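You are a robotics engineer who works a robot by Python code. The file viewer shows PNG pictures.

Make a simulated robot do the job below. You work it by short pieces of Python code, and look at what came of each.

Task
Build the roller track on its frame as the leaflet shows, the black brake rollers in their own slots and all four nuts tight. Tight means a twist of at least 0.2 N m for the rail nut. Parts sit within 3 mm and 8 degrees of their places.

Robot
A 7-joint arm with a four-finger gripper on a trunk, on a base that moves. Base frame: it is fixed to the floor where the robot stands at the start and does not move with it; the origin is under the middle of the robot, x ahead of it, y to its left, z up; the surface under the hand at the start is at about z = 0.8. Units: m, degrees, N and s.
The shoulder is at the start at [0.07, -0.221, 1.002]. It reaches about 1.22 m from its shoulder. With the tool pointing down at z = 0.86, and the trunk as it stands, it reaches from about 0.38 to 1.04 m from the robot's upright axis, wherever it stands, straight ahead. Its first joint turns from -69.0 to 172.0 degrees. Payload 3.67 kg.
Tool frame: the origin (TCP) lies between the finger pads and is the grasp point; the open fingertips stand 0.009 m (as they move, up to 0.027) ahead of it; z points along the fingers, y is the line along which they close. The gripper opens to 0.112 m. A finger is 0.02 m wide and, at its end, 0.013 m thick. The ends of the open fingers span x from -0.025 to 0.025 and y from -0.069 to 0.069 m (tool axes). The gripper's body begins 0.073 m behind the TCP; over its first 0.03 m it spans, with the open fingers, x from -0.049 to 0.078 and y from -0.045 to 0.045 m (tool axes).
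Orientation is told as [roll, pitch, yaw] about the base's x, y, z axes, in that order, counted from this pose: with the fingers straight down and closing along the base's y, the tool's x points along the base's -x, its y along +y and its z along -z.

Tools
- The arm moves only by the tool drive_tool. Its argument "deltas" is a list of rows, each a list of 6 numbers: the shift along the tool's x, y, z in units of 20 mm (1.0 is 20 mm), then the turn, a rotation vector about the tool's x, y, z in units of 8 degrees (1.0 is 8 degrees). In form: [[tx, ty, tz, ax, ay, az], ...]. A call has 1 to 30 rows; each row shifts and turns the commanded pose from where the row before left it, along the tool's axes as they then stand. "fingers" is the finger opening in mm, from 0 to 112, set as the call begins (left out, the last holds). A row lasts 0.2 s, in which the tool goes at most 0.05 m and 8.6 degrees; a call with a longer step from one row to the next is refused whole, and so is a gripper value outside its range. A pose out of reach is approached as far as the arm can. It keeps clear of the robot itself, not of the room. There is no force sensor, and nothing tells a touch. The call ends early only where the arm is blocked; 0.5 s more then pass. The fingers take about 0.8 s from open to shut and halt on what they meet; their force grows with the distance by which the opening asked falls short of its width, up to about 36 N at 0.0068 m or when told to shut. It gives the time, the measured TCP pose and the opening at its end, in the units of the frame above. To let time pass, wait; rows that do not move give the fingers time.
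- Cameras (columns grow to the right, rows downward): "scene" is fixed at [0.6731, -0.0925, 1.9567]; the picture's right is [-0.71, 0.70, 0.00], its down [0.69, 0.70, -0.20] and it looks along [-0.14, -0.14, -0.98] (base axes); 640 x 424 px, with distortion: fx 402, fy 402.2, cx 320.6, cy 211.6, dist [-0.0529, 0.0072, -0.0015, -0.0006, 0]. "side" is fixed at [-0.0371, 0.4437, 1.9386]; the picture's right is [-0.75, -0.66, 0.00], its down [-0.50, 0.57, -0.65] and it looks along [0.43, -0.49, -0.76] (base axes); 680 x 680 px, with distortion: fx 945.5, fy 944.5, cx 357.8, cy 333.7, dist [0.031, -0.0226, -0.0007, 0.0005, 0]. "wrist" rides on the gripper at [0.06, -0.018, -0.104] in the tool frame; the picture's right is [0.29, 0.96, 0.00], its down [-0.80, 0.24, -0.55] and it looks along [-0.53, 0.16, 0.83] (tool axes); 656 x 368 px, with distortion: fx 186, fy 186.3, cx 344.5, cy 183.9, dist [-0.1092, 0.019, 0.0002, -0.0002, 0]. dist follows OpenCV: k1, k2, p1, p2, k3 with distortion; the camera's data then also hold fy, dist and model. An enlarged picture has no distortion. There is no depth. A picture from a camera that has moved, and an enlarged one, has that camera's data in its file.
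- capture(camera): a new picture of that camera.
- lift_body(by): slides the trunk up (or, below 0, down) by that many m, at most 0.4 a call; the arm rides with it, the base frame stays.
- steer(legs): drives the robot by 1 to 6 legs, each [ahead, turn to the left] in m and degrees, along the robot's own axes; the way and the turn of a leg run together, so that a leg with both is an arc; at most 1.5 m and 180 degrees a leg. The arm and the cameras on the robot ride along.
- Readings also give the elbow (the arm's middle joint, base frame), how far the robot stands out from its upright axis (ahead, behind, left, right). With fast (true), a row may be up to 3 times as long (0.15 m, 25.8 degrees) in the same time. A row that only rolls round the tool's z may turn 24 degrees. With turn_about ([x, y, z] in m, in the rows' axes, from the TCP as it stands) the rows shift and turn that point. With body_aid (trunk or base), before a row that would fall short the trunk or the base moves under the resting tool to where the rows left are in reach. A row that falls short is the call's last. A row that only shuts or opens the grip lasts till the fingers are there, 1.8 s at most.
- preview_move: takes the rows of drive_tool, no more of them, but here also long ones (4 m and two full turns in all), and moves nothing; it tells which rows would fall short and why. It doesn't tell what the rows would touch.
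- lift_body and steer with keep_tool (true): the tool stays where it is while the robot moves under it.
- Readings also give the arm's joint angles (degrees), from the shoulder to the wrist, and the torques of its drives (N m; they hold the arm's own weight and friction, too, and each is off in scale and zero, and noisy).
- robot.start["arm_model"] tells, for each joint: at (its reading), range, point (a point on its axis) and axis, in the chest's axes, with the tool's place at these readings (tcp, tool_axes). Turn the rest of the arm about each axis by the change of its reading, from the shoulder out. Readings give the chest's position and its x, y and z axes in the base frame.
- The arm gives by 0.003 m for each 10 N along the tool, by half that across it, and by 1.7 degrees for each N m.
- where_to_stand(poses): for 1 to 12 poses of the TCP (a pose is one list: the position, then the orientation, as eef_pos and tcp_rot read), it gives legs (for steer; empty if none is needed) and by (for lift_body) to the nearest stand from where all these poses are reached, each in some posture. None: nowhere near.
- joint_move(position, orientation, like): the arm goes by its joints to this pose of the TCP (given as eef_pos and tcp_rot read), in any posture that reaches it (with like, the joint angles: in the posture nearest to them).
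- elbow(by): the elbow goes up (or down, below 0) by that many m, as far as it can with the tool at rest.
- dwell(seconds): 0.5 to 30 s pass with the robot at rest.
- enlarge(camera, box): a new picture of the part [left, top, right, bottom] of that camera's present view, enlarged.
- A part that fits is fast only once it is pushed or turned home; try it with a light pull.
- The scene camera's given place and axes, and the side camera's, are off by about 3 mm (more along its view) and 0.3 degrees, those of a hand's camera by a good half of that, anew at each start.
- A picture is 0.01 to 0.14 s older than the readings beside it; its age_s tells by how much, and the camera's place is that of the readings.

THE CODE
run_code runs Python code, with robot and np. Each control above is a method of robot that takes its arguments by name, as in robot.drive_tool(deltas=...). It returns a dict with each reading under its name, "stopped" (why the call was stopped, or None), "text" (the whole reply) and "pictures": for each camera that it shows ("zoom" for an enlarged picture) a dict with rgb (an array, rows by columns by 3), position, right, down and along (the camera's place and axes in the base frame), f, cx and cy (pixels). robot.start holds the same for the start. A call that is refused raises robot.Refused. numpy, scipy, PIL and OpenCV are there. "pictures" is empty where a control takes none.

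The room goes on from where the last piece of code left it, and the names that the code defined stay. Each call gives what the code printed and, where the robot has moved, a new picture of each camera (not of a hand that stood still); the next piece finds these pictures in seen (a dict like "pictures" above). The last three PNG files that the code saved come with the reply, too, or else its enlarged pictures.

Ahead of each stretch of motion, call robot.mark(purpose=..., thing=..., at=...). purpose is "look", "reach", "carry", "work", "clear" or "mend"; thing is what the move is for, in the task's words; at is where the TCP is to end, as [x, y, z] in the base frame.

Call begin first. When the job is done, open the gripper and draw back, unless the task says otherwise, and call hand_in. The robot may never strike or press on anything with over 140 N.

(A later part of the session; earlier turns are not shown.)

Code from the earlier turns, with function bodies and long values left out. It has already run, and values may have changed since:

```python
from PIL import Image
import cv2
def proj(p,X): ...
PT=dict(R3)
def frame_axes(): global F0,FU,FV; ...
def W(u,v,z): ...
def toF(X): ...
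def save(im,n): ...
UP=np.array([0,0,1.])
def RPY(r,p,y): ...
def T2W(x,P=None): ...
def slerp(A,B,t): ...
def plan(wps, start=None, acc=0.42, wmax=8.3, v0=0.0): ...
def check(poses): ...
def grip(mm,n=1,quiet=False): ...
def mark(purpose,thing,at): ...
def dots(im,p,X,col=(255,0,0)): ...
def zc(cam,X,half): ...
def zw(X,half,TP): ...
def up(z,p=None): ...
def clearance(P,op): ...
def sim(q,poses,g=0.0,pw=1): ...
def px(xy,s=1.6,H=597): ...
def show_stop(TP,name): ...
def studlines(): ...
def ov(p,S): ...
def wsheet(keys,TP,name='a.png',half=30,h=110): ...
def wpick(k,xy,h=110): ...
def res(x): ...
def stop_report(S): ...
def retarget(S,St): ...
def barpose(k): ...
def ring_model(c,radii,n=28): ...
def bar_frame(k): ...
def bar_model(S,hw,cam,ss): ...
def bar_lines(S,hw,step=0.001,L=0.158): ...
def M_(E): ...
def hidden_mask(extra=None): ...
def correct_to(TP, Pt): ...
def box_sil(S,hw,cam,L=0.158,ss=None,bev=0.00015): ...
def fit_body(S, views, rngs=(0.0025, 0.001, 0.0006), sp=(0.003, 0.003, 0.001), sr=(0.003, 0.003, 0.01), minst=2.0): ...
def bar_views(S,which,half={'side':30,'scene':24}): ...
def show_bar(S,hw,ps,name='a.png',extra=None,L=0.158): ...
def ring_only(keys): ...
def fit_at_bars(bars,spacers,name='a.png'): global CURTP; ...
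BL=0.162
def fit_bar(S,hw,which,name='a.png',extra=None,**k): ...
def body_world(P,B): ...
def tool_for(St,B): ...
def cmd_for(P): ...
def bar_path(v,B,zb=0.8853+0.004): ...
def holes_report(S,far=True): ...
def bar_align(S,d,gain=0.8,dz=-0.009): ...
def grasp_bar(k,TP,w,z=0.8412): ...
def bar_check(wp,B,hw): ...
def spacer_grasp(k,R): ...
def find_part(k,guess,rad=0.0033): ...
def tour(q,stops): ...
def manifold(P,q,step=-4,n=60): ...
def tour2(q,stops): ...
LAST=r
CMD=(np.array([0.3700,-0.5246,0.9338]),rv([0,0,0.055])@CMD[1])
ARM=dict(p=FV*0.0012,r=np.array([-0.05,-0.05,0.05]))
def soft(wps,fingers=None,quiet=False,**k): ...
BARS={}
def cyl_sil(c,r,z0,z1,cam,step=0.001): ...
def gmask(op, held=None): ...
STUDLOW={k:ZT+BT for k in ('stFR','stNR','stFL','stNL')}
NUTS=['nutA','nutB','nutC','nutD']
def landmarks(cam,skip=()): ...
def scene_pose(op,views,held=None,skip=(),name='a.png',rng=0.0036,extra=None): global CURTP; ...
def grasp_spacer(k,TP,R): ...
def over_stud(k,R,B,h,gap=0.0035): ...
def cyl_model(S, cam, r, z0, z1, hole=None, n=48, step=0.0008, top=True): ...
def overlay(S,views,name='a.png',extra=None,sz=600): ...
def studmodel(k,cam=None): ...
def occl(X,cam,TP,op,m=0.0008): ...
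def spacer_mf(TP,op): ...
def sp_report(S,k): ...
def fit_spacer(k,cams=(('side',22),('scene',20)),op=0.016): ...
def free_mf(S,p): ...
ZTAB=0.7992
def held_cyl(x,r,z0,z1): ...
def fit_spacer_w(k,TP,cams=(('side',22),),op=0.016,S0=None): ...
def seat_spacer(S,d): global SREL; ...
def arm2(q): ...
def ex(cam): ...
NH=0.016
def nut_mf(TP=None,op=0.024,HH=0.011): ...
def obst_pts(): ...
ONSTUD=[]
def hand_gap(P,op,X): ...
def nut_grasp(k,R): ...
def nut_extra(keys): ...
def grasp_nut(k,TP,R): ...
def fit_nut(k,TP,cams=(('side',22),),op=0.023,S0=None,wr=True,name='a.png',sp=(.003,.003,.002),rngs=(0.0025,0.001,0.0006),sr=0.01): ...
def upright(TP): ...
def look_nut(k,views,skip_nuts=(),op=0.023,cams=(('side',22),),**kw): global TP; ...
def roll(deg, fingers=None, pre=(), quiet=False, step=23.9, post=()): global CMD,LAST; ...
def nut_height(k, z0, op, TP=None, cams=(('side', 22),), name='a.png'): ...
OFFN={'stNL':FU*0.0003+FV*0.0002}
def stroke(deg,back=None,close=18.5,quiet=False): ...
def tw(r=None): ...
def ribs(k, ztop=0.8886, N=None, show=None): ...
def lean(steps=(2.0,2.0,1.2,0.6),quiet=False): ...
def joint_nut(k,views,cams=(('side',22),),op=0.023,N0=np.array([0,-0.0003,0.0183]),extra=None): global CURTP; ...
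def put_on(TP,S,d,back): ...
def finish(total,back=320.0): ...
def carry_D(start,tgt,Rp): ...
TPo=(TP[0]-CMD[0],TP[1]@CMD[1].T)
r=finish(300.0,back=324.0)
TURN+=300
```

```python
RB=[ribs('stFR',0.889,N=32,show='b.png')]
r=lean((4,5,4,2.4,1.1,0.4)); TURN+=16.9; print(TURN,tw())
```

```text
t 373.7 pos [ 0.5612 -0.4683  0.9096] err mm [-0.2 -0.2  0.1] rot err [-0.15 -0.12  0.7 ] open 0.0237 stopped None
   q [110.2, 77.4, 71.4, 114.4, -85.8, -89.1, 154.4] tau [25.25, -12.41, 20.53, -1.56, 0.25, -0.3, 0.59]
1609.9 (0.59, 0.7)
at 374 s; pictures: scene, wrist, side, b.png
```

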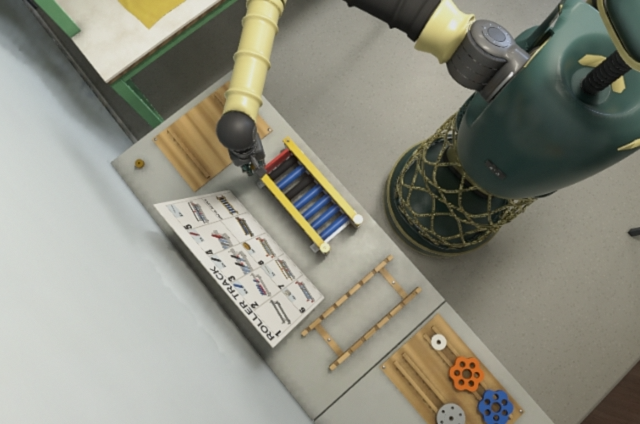

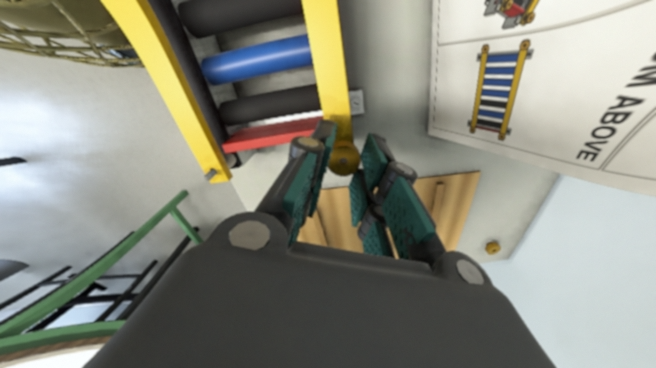

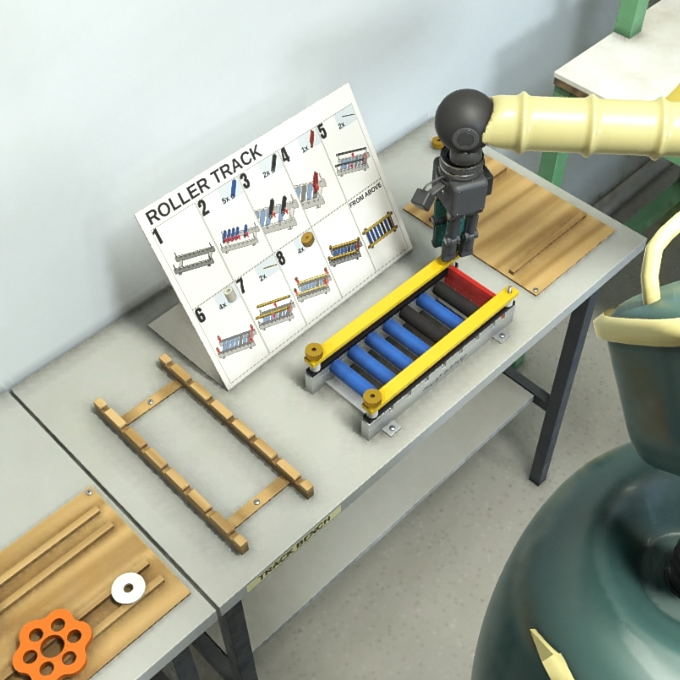

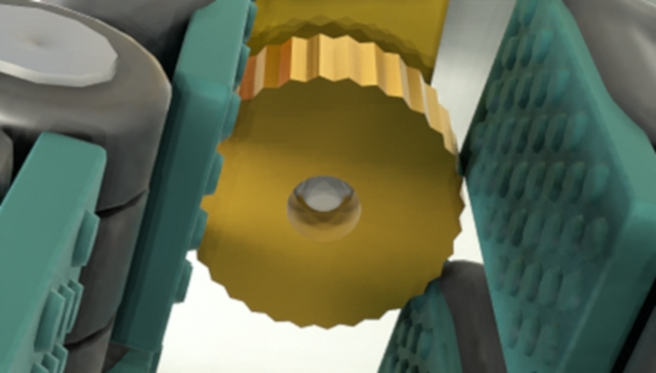

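```python
RB.append(ribs('stFR',0.889,N=32)); print(RB)
CH=np.array(LAST['chest position'])
line=np.array([W(u,0.381,ZTAB) for u in np.arange(0.15,0.5,0.004)])
ims=[]
for cam in ('side','scene'):
    p=zc(cam,W(0.40,0.35,0.80),45); im=dots(p['rgb'].copy(),p,line,(255,0,0)); H,Wd=im.shape[:2]; l=(Wd-H)//2; ims.append(cv2.resize(im[:,l:l+H],(640,640),interpolation=cv2.INTER_CUBIC))
TPb=(CMD[0]+TPo[0],CMD[1]); p=zw(W(0.40,0.35,0.80),55,TPb); im=dots(p['rgb'].copy(),p,line,(255,0,0)); save(im,'b.png')
save(np.hstack(ims),'a.png')
ONSTUD.append('stFR'); OB=obst_pts(); STUDLOW.pop('stFR')
RN=RPY(0,0,-3.8); ARM['p']=np.array([0.0012,0.0,0.0]); ARM['r']=np.array([-0.1,-0.15,0.0])
g=cmd_for(nut_grasp('nutA',RN)); pre=g[0]+UP*0.024-FV*0.008
wps=[(CMD[0]+UP*0.028,slerp(CMD[1],g[1],0.07),(0.006,0.02),0.014),(W(0.33,0.11,0.93),slerp(CMD[1],g[1],0.62),0.08,0.045),(up(0.90,pre)-FV*0.05,g[1],(0.04,0.03),0.035),(pre+UP*0.012-FV*0.003,None,0.005,0.018),(pre,None,0,0.008)]
ps_=plan(wps,acc=0.28); Q=sim(LAST['joint angles'],ps_+[g],0.01,3)
for P,q in list(zip(ps_+[g],Q))[2::2]+[(g,Q[-1])]: print(np.round(toF(P[0]),3),clearance(P,0.036),arm2(q),np.round(q))
print(check(ps_+[g]))
```

```text
[[(32, np.float64(4.7), 5.6), (32, np.float64(4.0), 4.66)], [(32, np.float64(3.2), 2.49), (32, np.float64(4.1), 3.2)]]
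[0.153 0.058 0.935] low 0.909 leaf 0.102 wall 0.271 fore 0.261 at 0.00 wrist 0.261 elbow [ 0.15 -0.72  1.14] [112.  77.  72. 114. -84. -91. 146.]
[0.193 0.07  0.936] low 0.909 leaf 0.096 wall 0.259 fore 0.252 at 0.00 wrist 0.252 elbow [ 0.14 -0.73  1.14] [112.  79.  72. 110. -85. -92. 126.]
[0.24  0.083 0.934] low 0.907 leaf 0.099 wall 0.242 fore 0.249 at 0.00 wrist 0.249 elbow [ 0.13 -0.73  1.13] [112.  80.  71. 105. -85. -92. 104.]
[0.286 0.1   0.931] low 0.904 leaf 0.116 wall 0.217 fore 0.252 at 0.00 wrist 0.252 elbow [ 0.13 -0.73  1.13] [112.  80.  71. 100. -86. -92.  82.]
[0.327 0.127 0.926] low 0.899 leaf 0.137 wall 0.187 fore 0.253 at 0.00 wrist 0.253 elbow [ 0.14 -0.72  1.14] [111.  78.  70.  92. -86. -91.  60.]
[0.362 0.169 0.918] low 0.891 leaf 0.159 wall 0.148 fore 0.250 at 0.00 wrist 0.250 elbow [ 0.18 -0.71  1.14] [110.  74.  70.  83. -84. -89.  37.]
[0.391 0.222 0.907] low 0.880 leaf 0.181 wall 0.103 fore 0.248 at 0.00 wrist 0.248 elbow [ 0.23 -0.69  1.15] [107.  68.  69.  70. -82. -87.  15.]
[0.408 0.267 0.891] low 0.864 leaf 0.192 wall 0.061 fore 0.250 at 0.00 wrist 0.250 elbow [ 0.28 -0.67  1.15] [103.  62.  69.  59. -80. -85.  -0.]
[0.409 0.298 0.871] low 0.845 leaf 0.191 wall 0.031 fore 0.243 at 0.02 wrist 0.245 elbow [ 0.32 -0.64  1.14] [100.  57.  69.  51. -78. -84.  -4.]
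[0.409 0.304 0.857] low 0.830 leaf 0.191 wall 0.024 fore 0.240 at 0.04 wrist 0.243 elbow [ 0.33 -0.64  1.13] [ 99.  56.  68.  49. -77. -83.  -5.]
[0.409 0.312 0.833] low 0.806 leaf 0.191 wall 0.016 fore 0.236 at 0.06 wrist 0.243 elbow [ 0.34 -0.63  1.12] [ 97.  55.  68.  47. -76. -81.  -6.]
every row is in reach
at 374 s; pictures: scene, wrist, side, b.png, a.png
```

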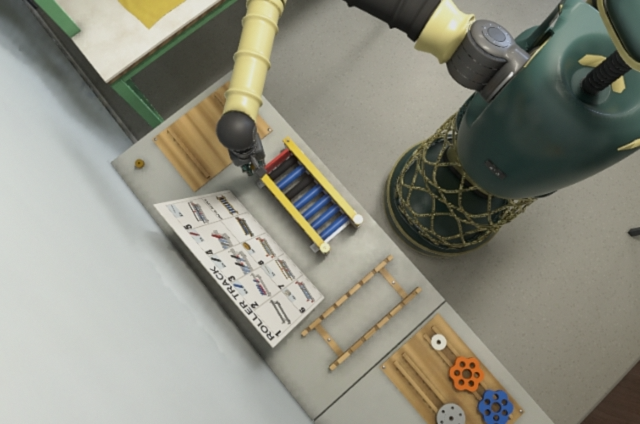

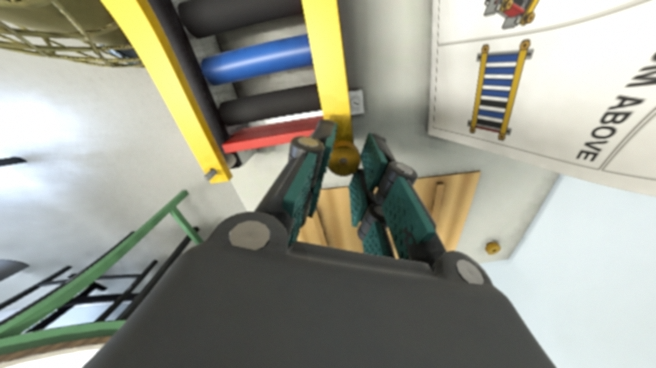

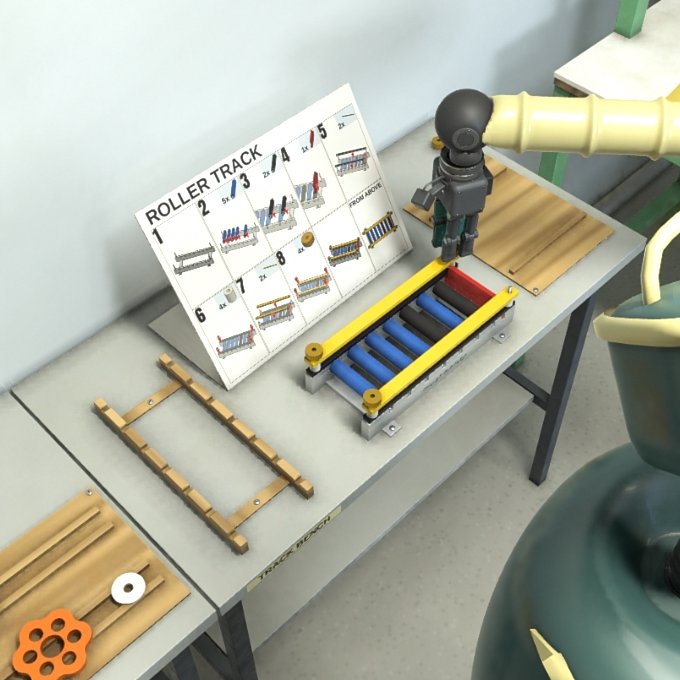

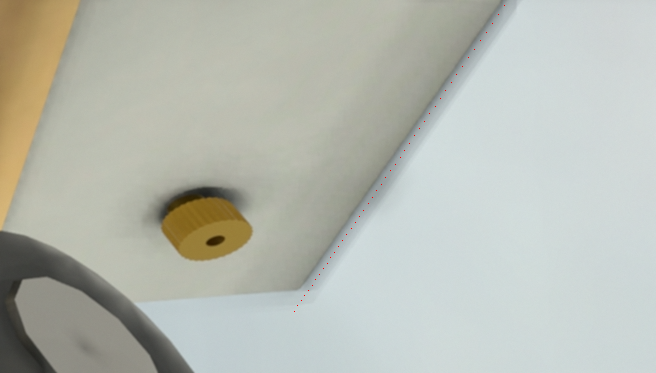

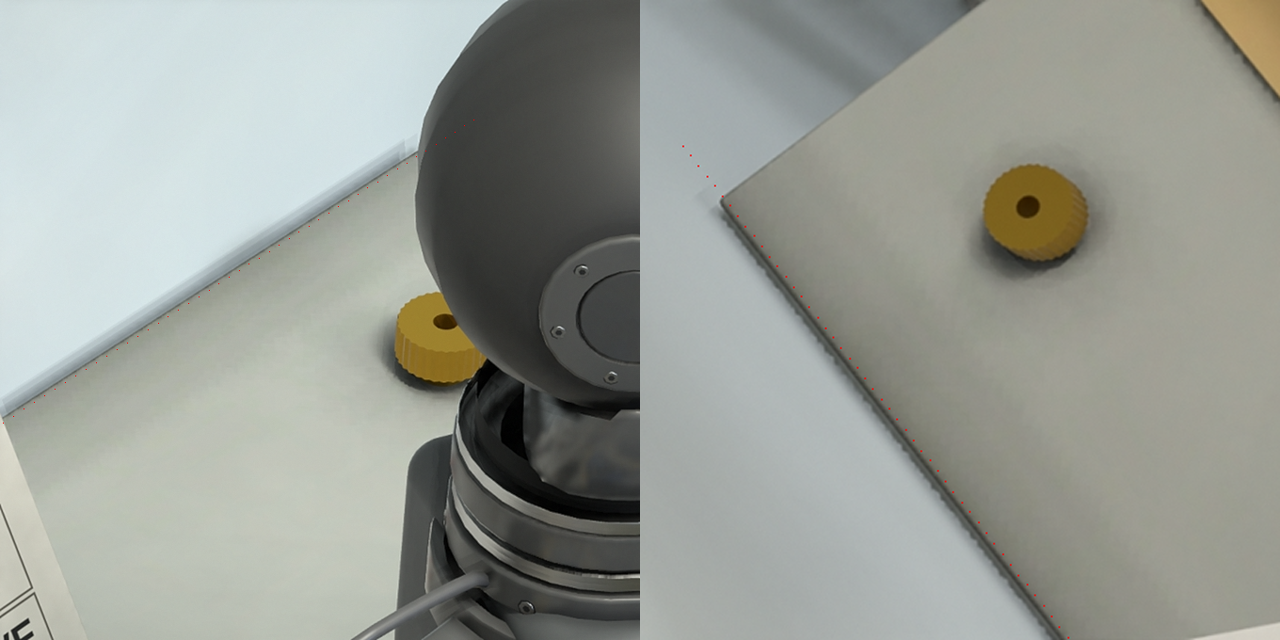

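```python
p=zc('side',T2W([0,0,-0.13],TPb),70); im=p['rgb'].copy()
for r_,col in ((0.049,(255,0,255)),(0.064,(0,200,0))):
    for z_ in (-0.08,-0.11,-0.14,-0.222):
        dots(im,p,T2W(np.array([[r_*np.cos(a),r_*np.sin(a),z_] for a in np.linspace(0,6.283,400)]),TPb),col)
save(im,'a.png')
```

```text
at 374 s; pictures: a.png
```

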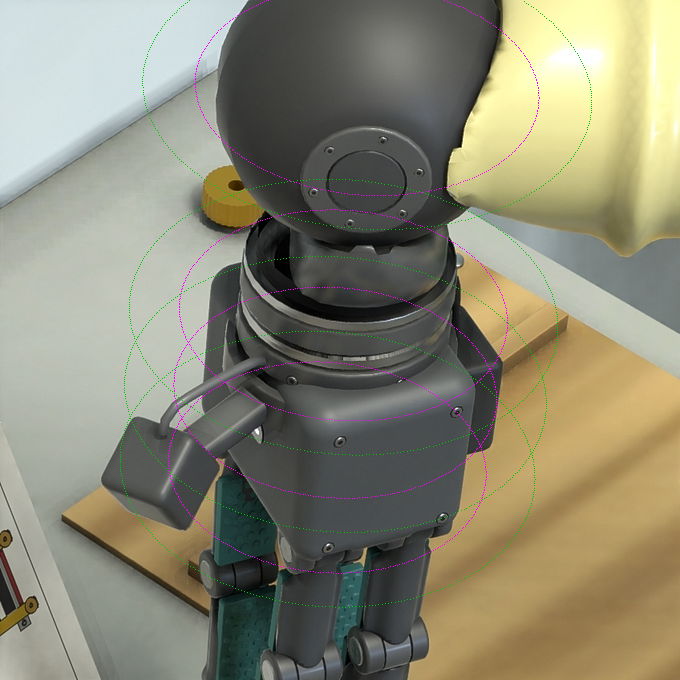

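```python
mark('clear','nut',CMD[0]+UP*0.028)
grip(36,quiet=True)
mark('reach','nut',g[0])
r=soft(wps)
```

```text
t 379.6 pos [ 0.7912 -0.7422  0.8599] err mm [0.2 1.2 2.7] rot err [-0.29 -0.04 -0.1 ] open 0.0358 stopped None
   q [96.1, 56.8, 74.0, 49.7, -80.6, -84.0, -4.1] tau [42.16, -5.98, 16.8, -3.45, -0.08, 0.14, 0.21]
at 380 s; pictures: scene, wrist, side
```

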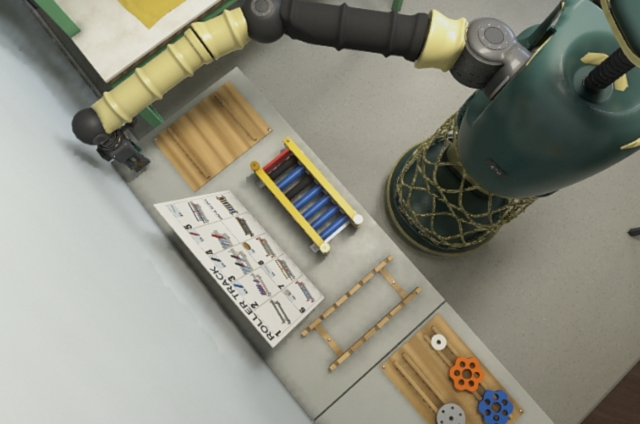

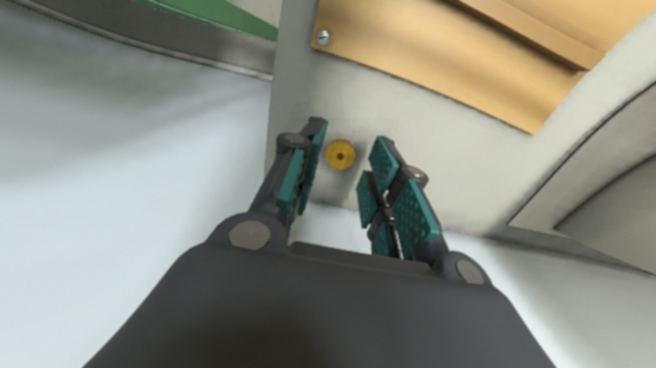

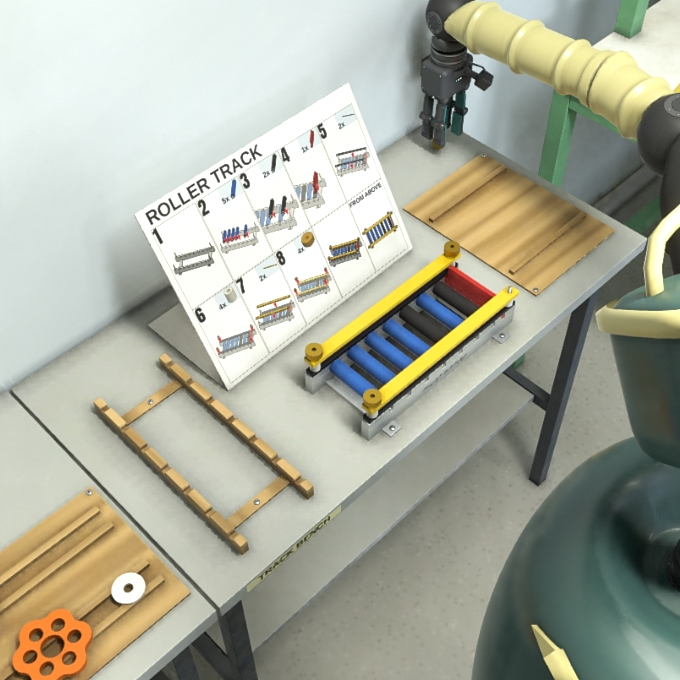

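```python
TP=scene_pose(0.036,[(PT['nutA'],45)],extra=nut_extra(['nutA']),rng=0.005)
print('target minus now mm (u,v,z)',[round(float((nut_grasp('nutA',RN)[0]-TP[0])@a*1e3),2) for a in (FU,FV,UP)])
def check_nuts(keys,name='b.png'):
    ims=[]
    for k in keys:
        V=[(zc(cam,up(0.884,PT[k]),18),nut_mf(HH=0.010)) for cam in ('side','scene')]
        S_=fit_body((up(0.8888,PT[k]),np.eye(3)),V,sp=(.003,.003,.003),sr=(.01,.01,1e-4),rngs=(0.001,0.0006)); overlay(S_,V,'t.png',sz=400); ims.append(np.vstack(np.split(np.array(Image.open('t.png')),2,1)))
        print(k,'top z %.4f'%S_[0][2],'off the stud mm',np.round((toF(S_[0])-toF(PT[k]))[:2]*1e3,2))
    save(np.hstack(ims),name)
check_nuts(ONSTUD)
g=correct_to(TP,nut_grasp('nutA',RN)); CH=np.array(LAST['chest position'])
def carry_A(start,tgt,Rp):
    return [(start[0]+UP*0.05-FV*0.02,None,(0.025,0.03),0.022),(W(0.36,0.16,0.93),RPY(0,0,22),0.06,0.042),(W(0.25,0.02,0.945),RPY(0,0,72),0.06,0.045),(tgt+UP*0.018,Rp,(0.03,0.01),0.04),(tgt,None,0,0.008)]
Rp=RPY(0,0,118.0); tgt=PT['stNR']+UP*(0.0045+NH+0.018)
ps_=plan(carry_A(g,tgt,Rp),start=g,acc=0.28); Q=sim(sim(LAST['joint angles'],[g],0.0,1)[-1],ps_,0.01,3)
print(len(ps_),[round(float(hand_gap(P,0.024,OB)),3) for P in ps_],[clearance(P,0.024)[15:] for P in ps_[:12]],np.round(Q[-1]))
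```

```text
cam-pose minus cmd mm [0.93 3.08 3.19] rot [-0.24 -0.08 -0.17]  reading minus cam [-0.69 -1.85 -0.49]
edgefit n 100 med 0.096 minus cmd: frame mm [-1.01  1.86  1.56] rot [-0.19 -0.04 -0.09]
target minus now mm (u,v,z) [0.93, 7.34, -25.56]
body fit n 318 med 0.108 shift [ 0.25 -0.06 -0.17] turn [0.08 0.39 0.  ] sd [0.04 0.04 0.09] [0.38 0.37 0.01]
stNL top z 0.8886 off the stud mm [0.05 0.25]
body fit n 318 med 0.124 shift [ 0.21 -0.   -0.16] turn [0.1  0.48 0.  ] sd [0.04 0.04 0.09] [0.39 0.38 0.01]
stFL top z 0.8886 off the stud mm [-0.01  0.21]
body fit n 319 med 0.093 shift [ 0.12 -0.28 -0.2 ] turn [0.18 0.21 0.  ] sd [0.04 0.06 0.09] [0.35 0.35 0.01]
stFR top z 0.8886 off the stud mm [0.27 0.14]
21 [0.261, 0.26, 0.257, 0.242, 0.228, 0.206, 0.181, 0.152, 0.126, 0.104, 0.088, 0.079, 0.068, 0.055, 0.05, 0.038, 0.031, 0.03, 0.027, 0.021, 0.016] ['0.192 wall 0.020', '0.192 wall 0.027', '0.190 wall 0.039', '0.182 wall 0.068', '0.162 wall 0.100', '0.148 wall 0.132', '0.145 wall 0.161', '0.149 wall 0.187', '0.148 wall 0.210', '0.151 wall 0.234', '0.148 wall 0.259', '0.150 wall 0.284'] [112.  89.  73. 129. -86. -94. -78.]
at 380 s; pictures: a.png, t.png, b.png
```

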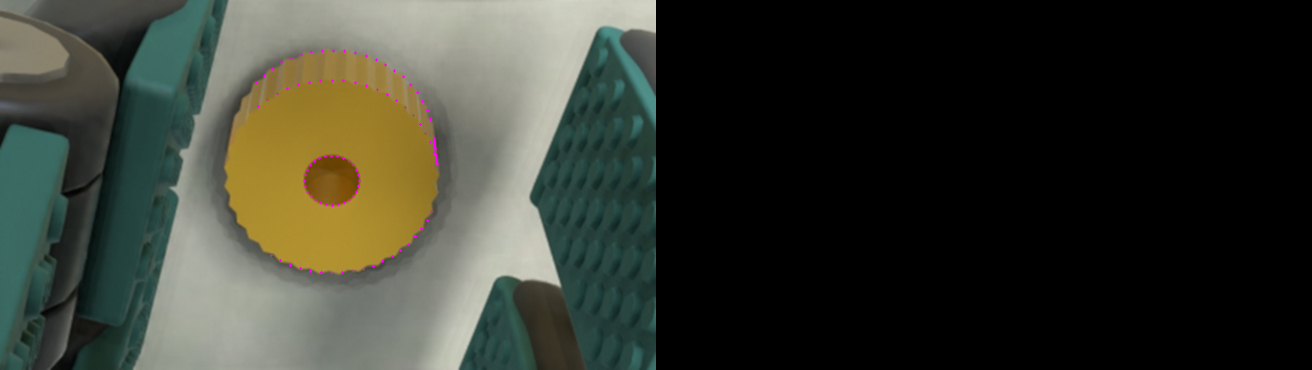

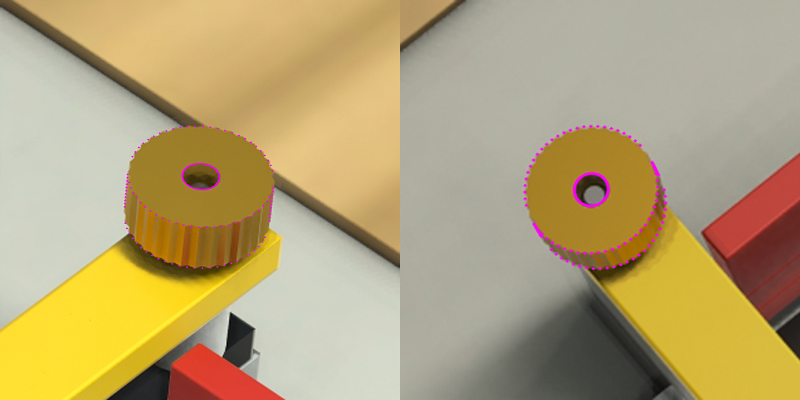

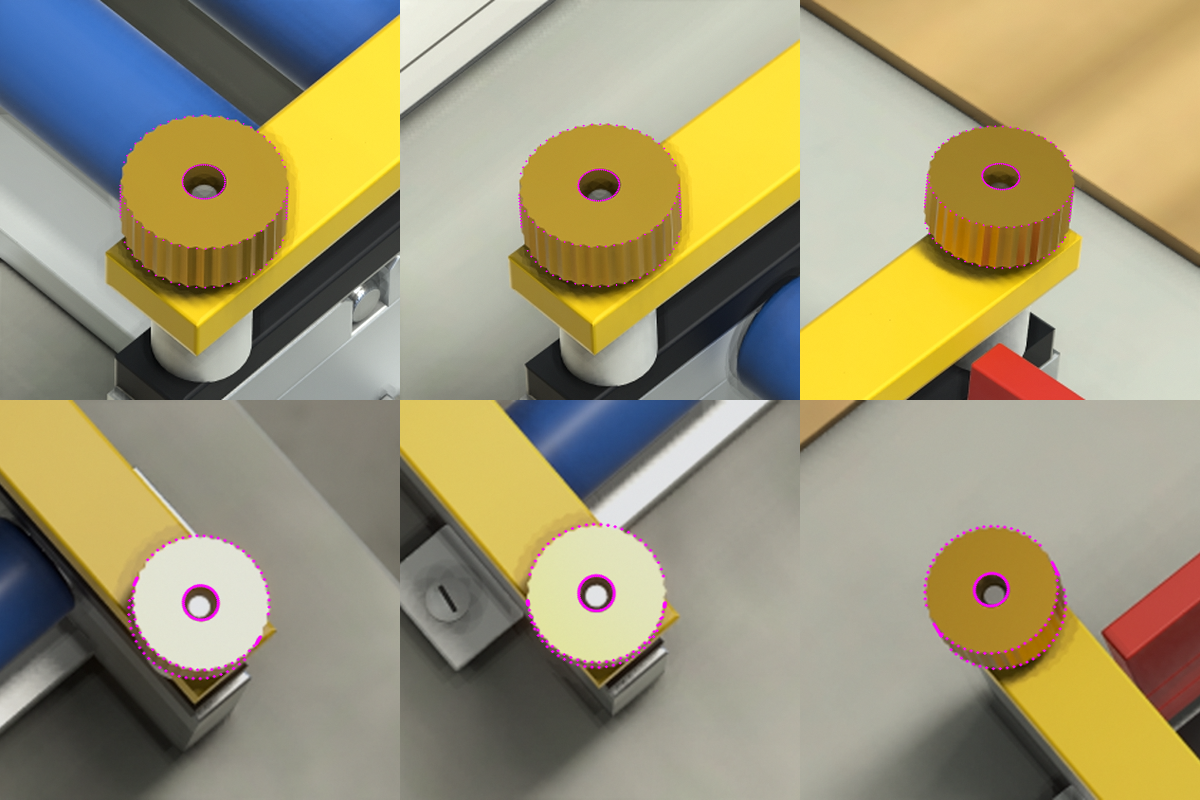

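```python
g=correct_to(TP,nut_grasp('nutA',RN)); mark('reach','nut',g[0])
soft([(g[0]+UP*0.015,g[1],0.004,0.007),(g[0],None,0,0.006)],quiet=True); r=grip(17)
assert 0.021<r['opening']<0.027
NUTS.remove('nutA'); ARM['p']=0.0026*FV+0.0008*FU-0.0002*UP
tgt=PT['stNR']+UP*(0.005+NH+0.018)-ARM['p']
mark('carry','nut',tgt-UP*0.013)
r=soft(carry_A(CMD,tgt,Rp))
```

```text
t 382.3 pos [ 0.7977 -0.7468  0.8333] err mm [-0.5 -2.   1.7] rot err [-0.17  0.26 -0.19] open 0.0232 stopped None
   q [94.1, 55.3, 73.3, 46.8, -79.2, -82.0, -5.7] tau [43.28, -3.16, 14.99, -3.82, -0.15, -0.06, 0.08]
t 386.8 pos [ 0.4423 -0.4586  0.9243] err mm [-0.7  1.6 -0.2] rot err [0.13 0.18 0.  ] open 0.0232 stopped None
   q [112.2, 88.9, 74.4, 129.1, -85.3, -95.0, -77.6] tau [15.42, -14.51, 18.63, -1.68, -0.19, 0.09, 0.19]
at 387 s; pictures: scene, wrist, side
```

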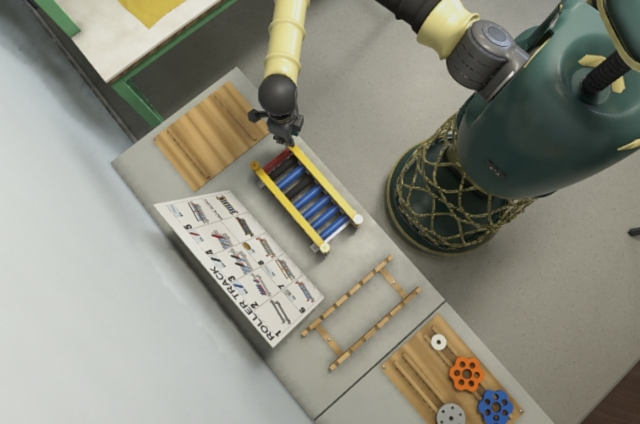

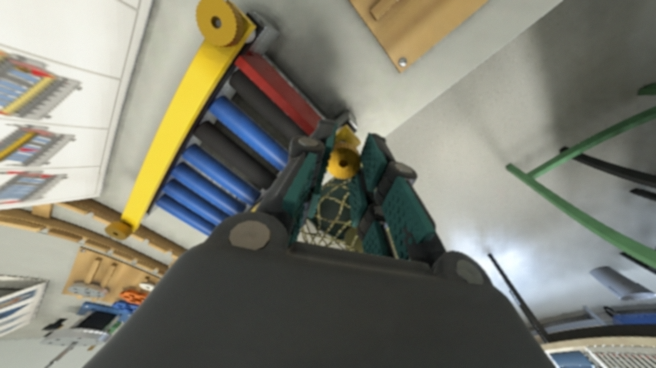

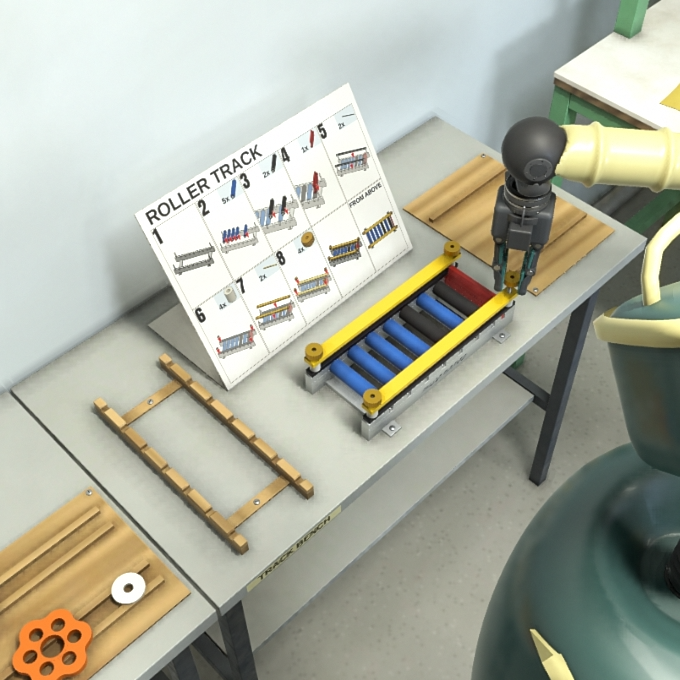

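```python
PT['nFR']=up(0.8886,PT['stFR'])+0.00027*FU+0.00014*FV
def exN(cam): return nut_extra(['nFR'])(cam)+ring_model(PT['nFR'],(0.0033,))
TP,S,d=joint_nut('stNR',[(W(0.155,-0.059,0.873),40),(PT['nFR'],55),(W(0.08,0.059,0.873),60),(W(0.0,0.059,0.873),60)],cams=(('side',22),),extra=exN)
p=zw(W(0.158,-0.059,0.871),26,TP); im=cv2.resize(p['rgb'],None,fx=2,fy=2,interpolation=cv2.INTER_CUBIC)
for S_,col in ((BARS['yn'],(255,0,255)),(BARS['bn'],(0,255,255))):
    for a in proj(p,bar_lines(S_,0.010 if col[0] else 0.007,0.0007,BL)):
        if 0<=a[0]<656 and 0<=a[1]<368: cv2.circle(im,(int(a[0]*2+1),int(a[1]*2+1)),1,col,-1)
save(im,'c.png')
```

```text
cam-pose minus cmd mm [ 0.96  2.18 -0.7 ] rot [ 0.22  0.27 -0.12]  reading minus cam [-1.66 -0.62  0.52]
n 577 med 0.133 tool minus cmd [ 0.09  1.37 -0.33] sd [0.1  0.11 0.22] in tool [-0.25 -0.23 16.76]
nut bottom minus stud tip (u,v,z) mm [-1.11 -1.24  6.11] axis [ 0.0023 -0.0019  1.    ] tool z [-0.0019  0.0021 -1.    ]
at 387 s; pictures: a.png, b.png, c.png
```

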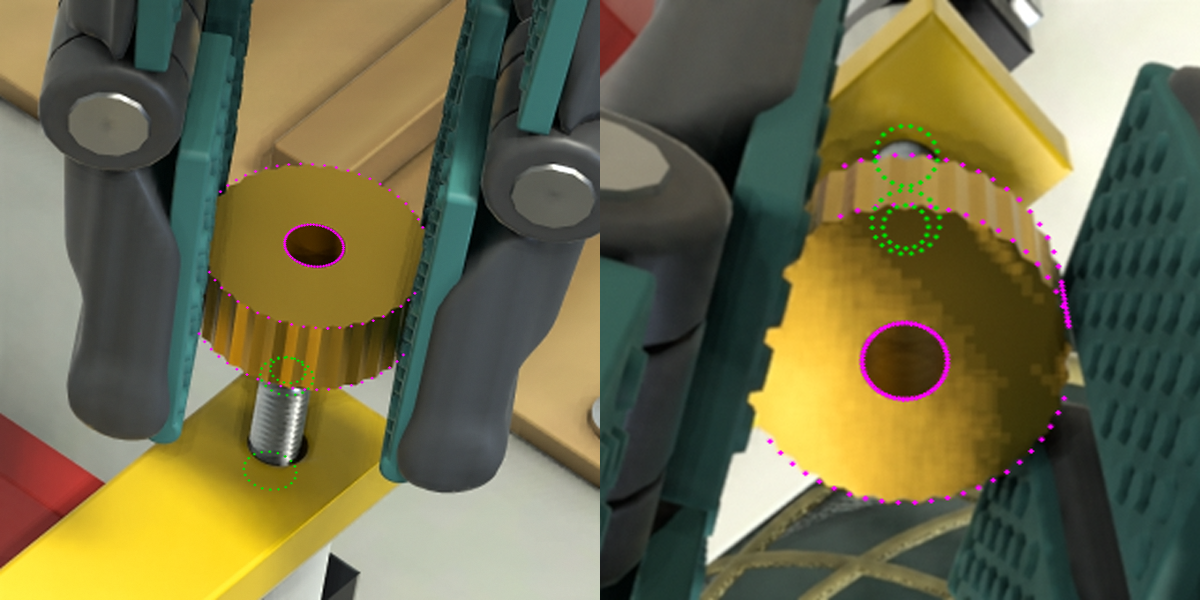

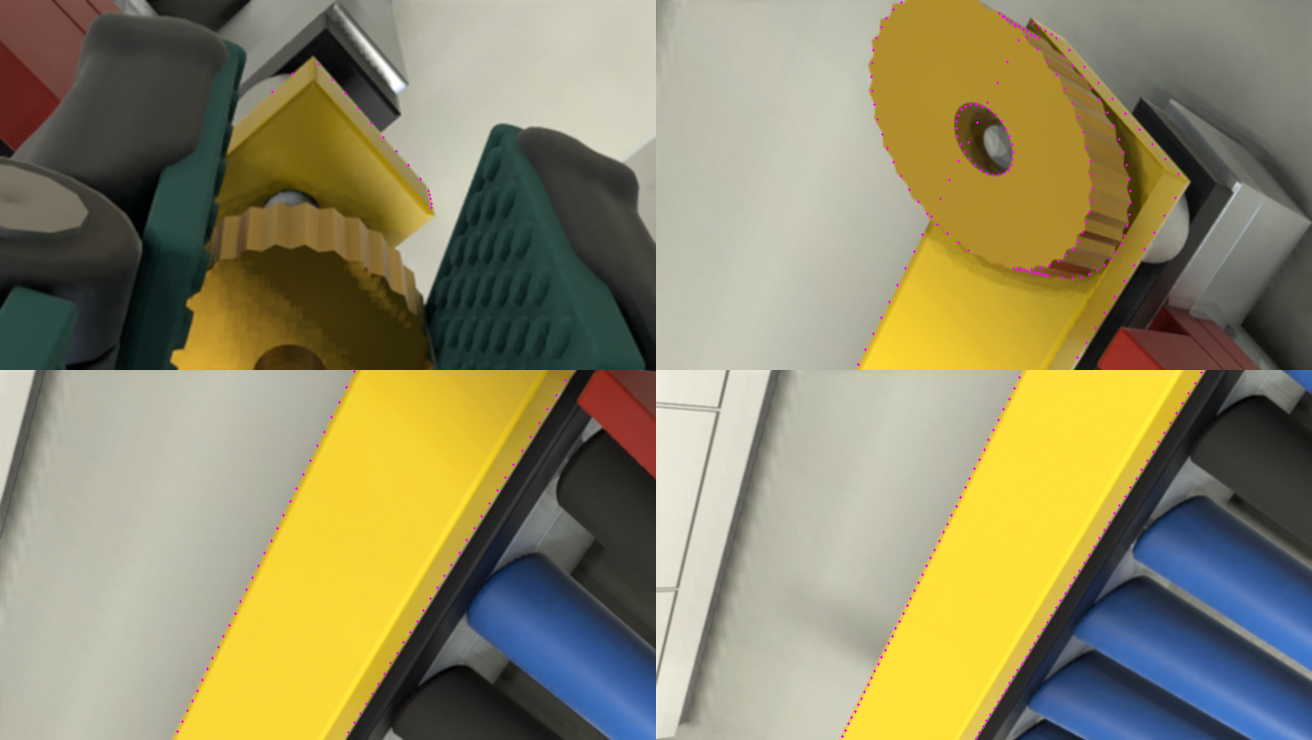

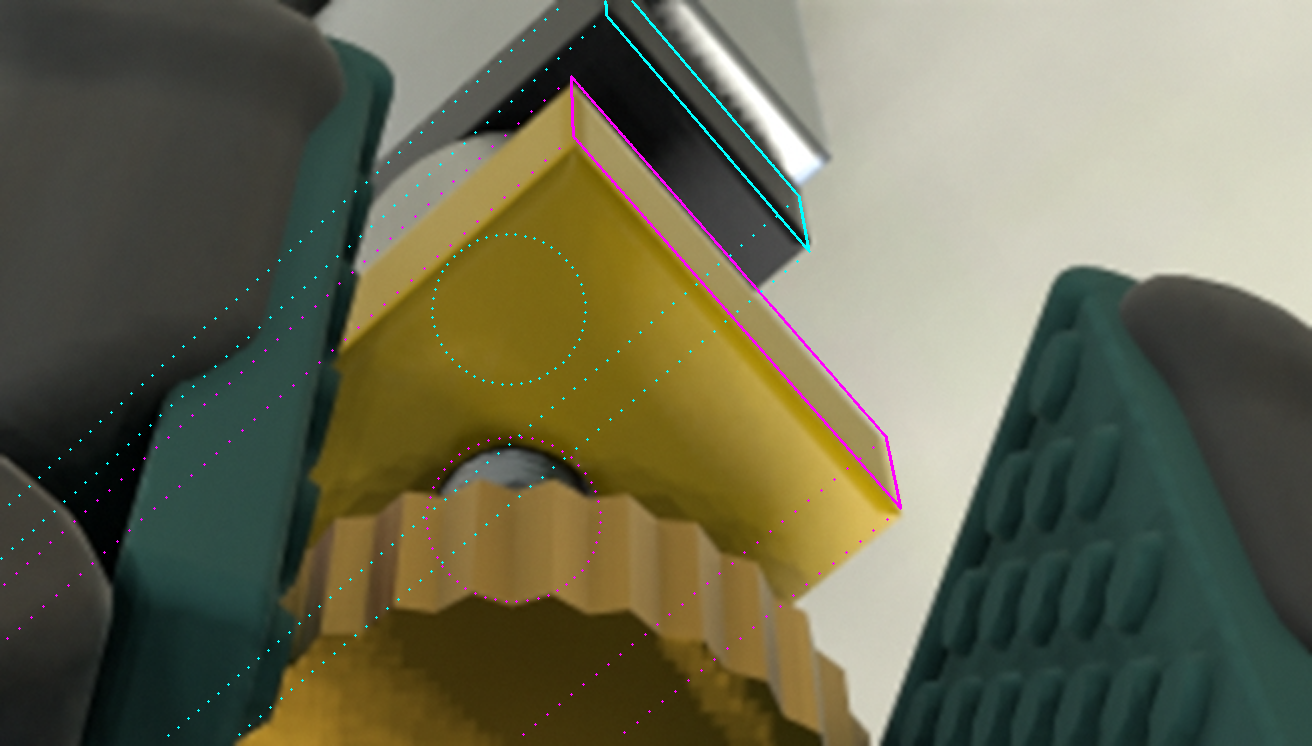

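```python
TPo=(TP[0]-CMD[0],TP[1]@CMD[1].T); NREL=S[0]-CMD[0]; z_h=LAST['eef_pos'][2]; c_h=CMD[0][2]
r=put_on(TP,S,d*np.array([.9,.9,1]),82.0); print('went down',z_h-r['eef_pos'][2],'of',c_h-CMD[0][2])
```

```text
t 389.7 pos [ 0.4428 -0.4608  0.9111] err mm [-1.2  0.4  2.5] rot err [ 0.13 -0.21  0.2 ] open 0.0232 stopped None
   q [113.6, 89.2, 71.1, 129.3, -87.0, -93.3, -160.0] tau [12.07, -15.91, 16.35, -1.04, 0.27, -0.1, 0.13]
went down 0.01319999999999999 of 0.01591316159633871
at 390 s; pictures: scene, wrist, side
```

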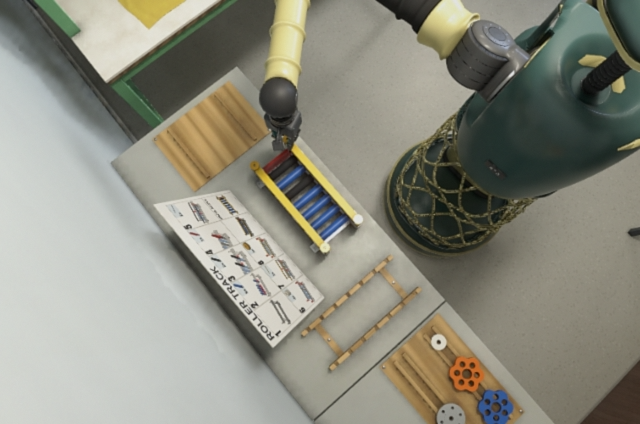

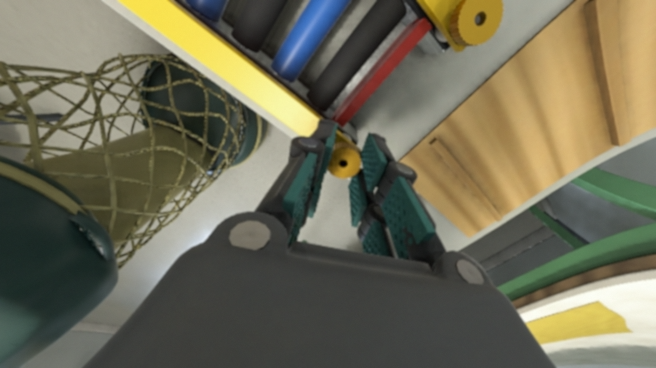

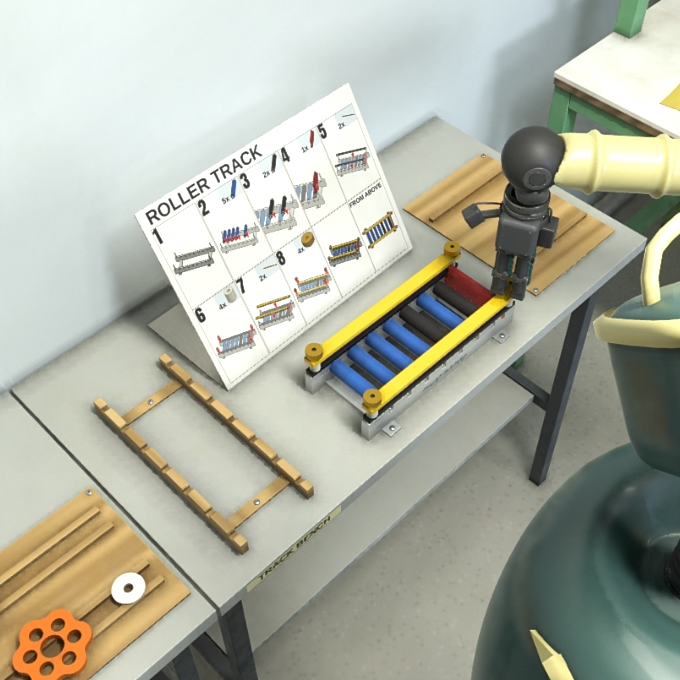

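```python
OFFN['stNR']=np.zeros(3)
mark('work','nut',CMD[0])
z0=LAST['eef_pos'][2]; r=roll(322.0); TURN=322; print(z0-r['eef_pos'][2])
assert abs(tw()[0]-0.17)<0.25 and z0-r['eef_pos'][2]>-0.0012
for i in range(3):
    r=stroke(324,close=17.0,quiet=True); TURN+=324; print(TURN,tw(),r['joint angles'],r['eef_pos'],r['opening'])
    if abs(tw()[0]-0.17)>0.25: break
```

```text
t 393.3 pos [ 0.4445 -0.4605  0.9096] err mm [0.5 0.7 1. ] rot err [ 0.15 -0.03  0.1 ] open 0.0232 stopped None
   q [121.5, 89.0, 63.0, 129.1, -86.8, -93.2, 162.0] tau [15.2, -18.83, 18.07, -2.56, -0.42, -0.37, 0.08]
0.0015000000000000568
   wound back to q7 -161.8 err [-1.2  0.2  1. ]
646 (0.13, -0.2) [132.4, 89.0, 51.8, 129.2, -86.9, -92.9, 162.3] [0.4433, -0.4612, 0.9094] 0.0234
   wound back to q7 -162.2 err [-0.6  0.3  1.4]
970 (0.18, 0.0) [139.3, 88.8, 44.9, 129.3, -86.9, -92.8, 162.1] [0.4433, -0.4618, 0.9081] 0.0236
   wound back to q7 -162.2 err [-0.9 -0.3  1. ]
1294 (0.14, -0.3) [143.7, 88.7, 40.4, 129.3, -86.9, -92.6, 162.5] [0.4447, -0.4607, 0.9092] 0.0238
at 417 s; pictures: scene, wrist, side
```

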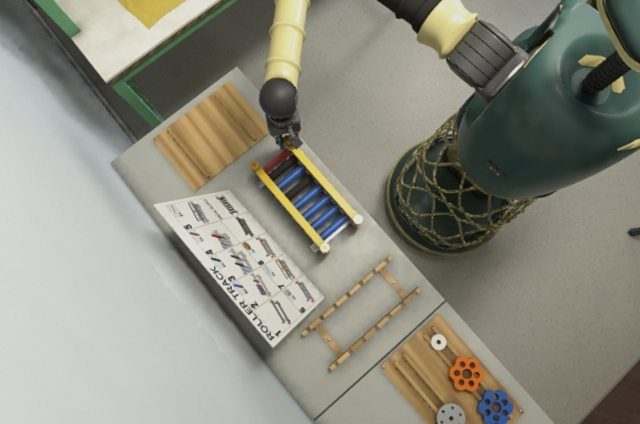

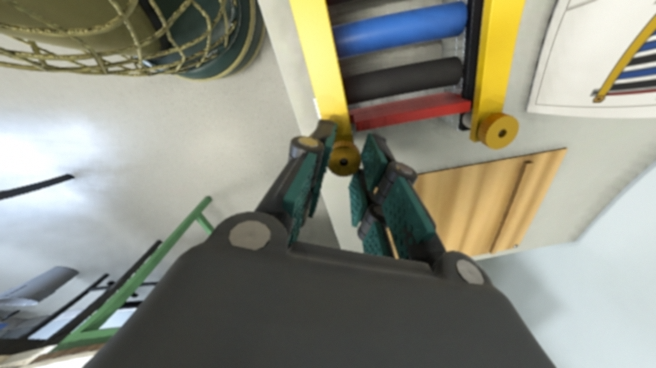

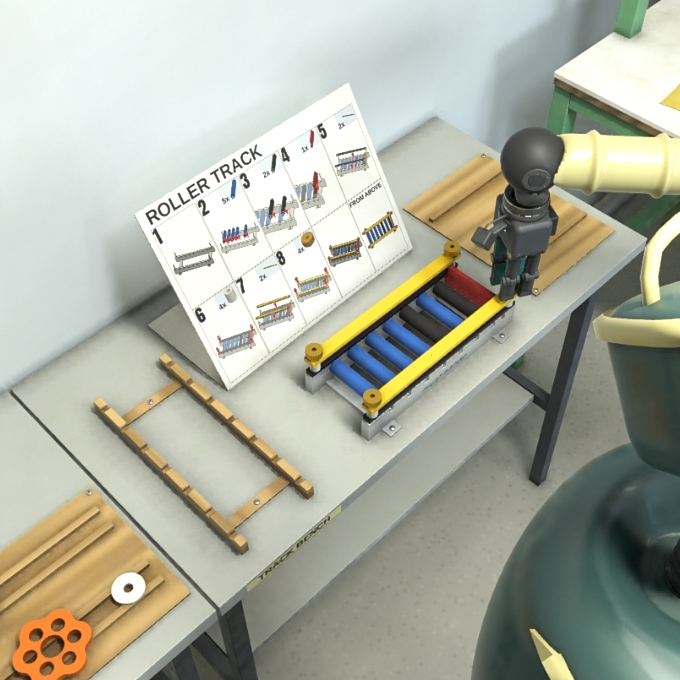

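```python
r=finish(316.0,back=324.0); TURN+=316; print(TURN)
```

```text
t 426.1 pos [ 0.4437 -0.4601  0.9091] err mm [-0.3  1.1  0.5] rot err [0.08 0.02 1.  ] open 0.0232 stopped None
   q [146.8, 88.8, 37.5, 129.3, -86.8, -92.4, 153.1] tau [14.07, -31.69, 18.4, -2.14, 0.14, -1.17, 0.59]
twist reading, lag (0.59, 1.0)
1610
at 426 s; pictures: scene, wrist, side
```

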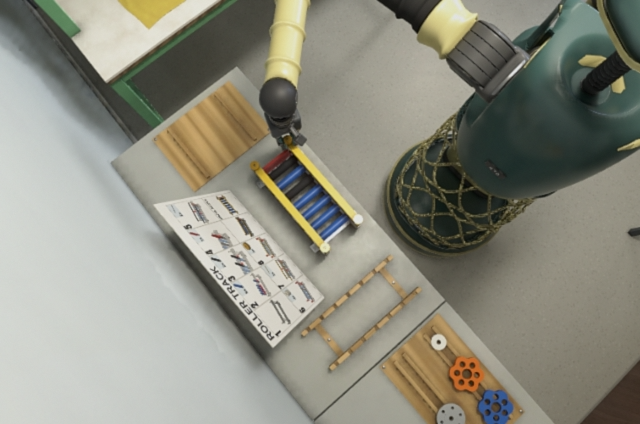

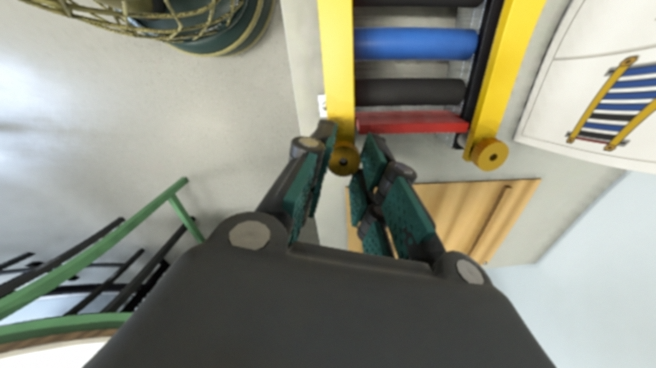

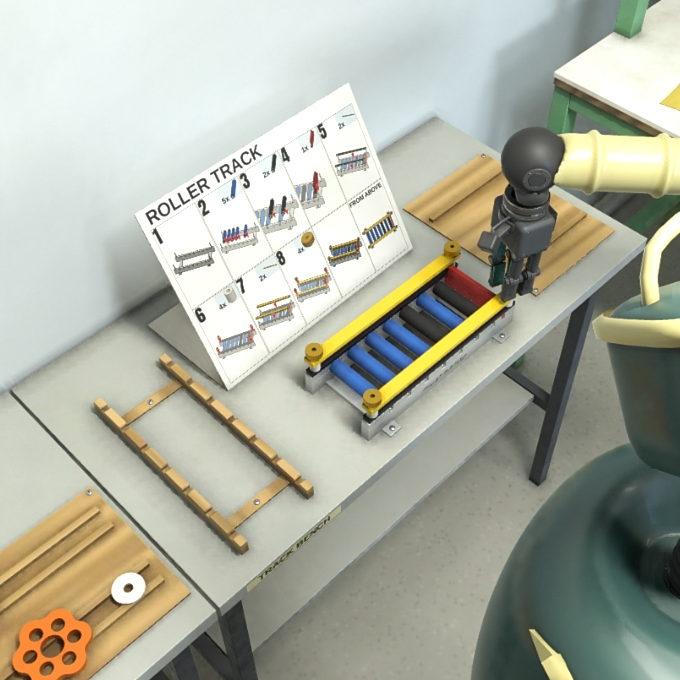

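```python
end=CMD[0]+UP*0.12+FU*0.07+FV*0.01
mark('clear','nut',end)
grip(50,quiet=True)
r=soft([(CMD[0]+UP*0.05,None,0.025,0.02),(end,None,0,0.04)])
```

```text
t 429.0 pos [ 0.4487 -0.5309  1.0296] err mm [-0.7  0.8  1. ] rot err [-0.16  0.23 -0.  ] open 0.0501 stopped None
   q [155.7, 89.9, 44.9, 120.4, -79.4, -107.9, 146.2] tau [14.53, -37.71, 18.54, -3.42, -0.18, 0.1, 0.24]
at 429 s; pictures: scene, wrist, side
```

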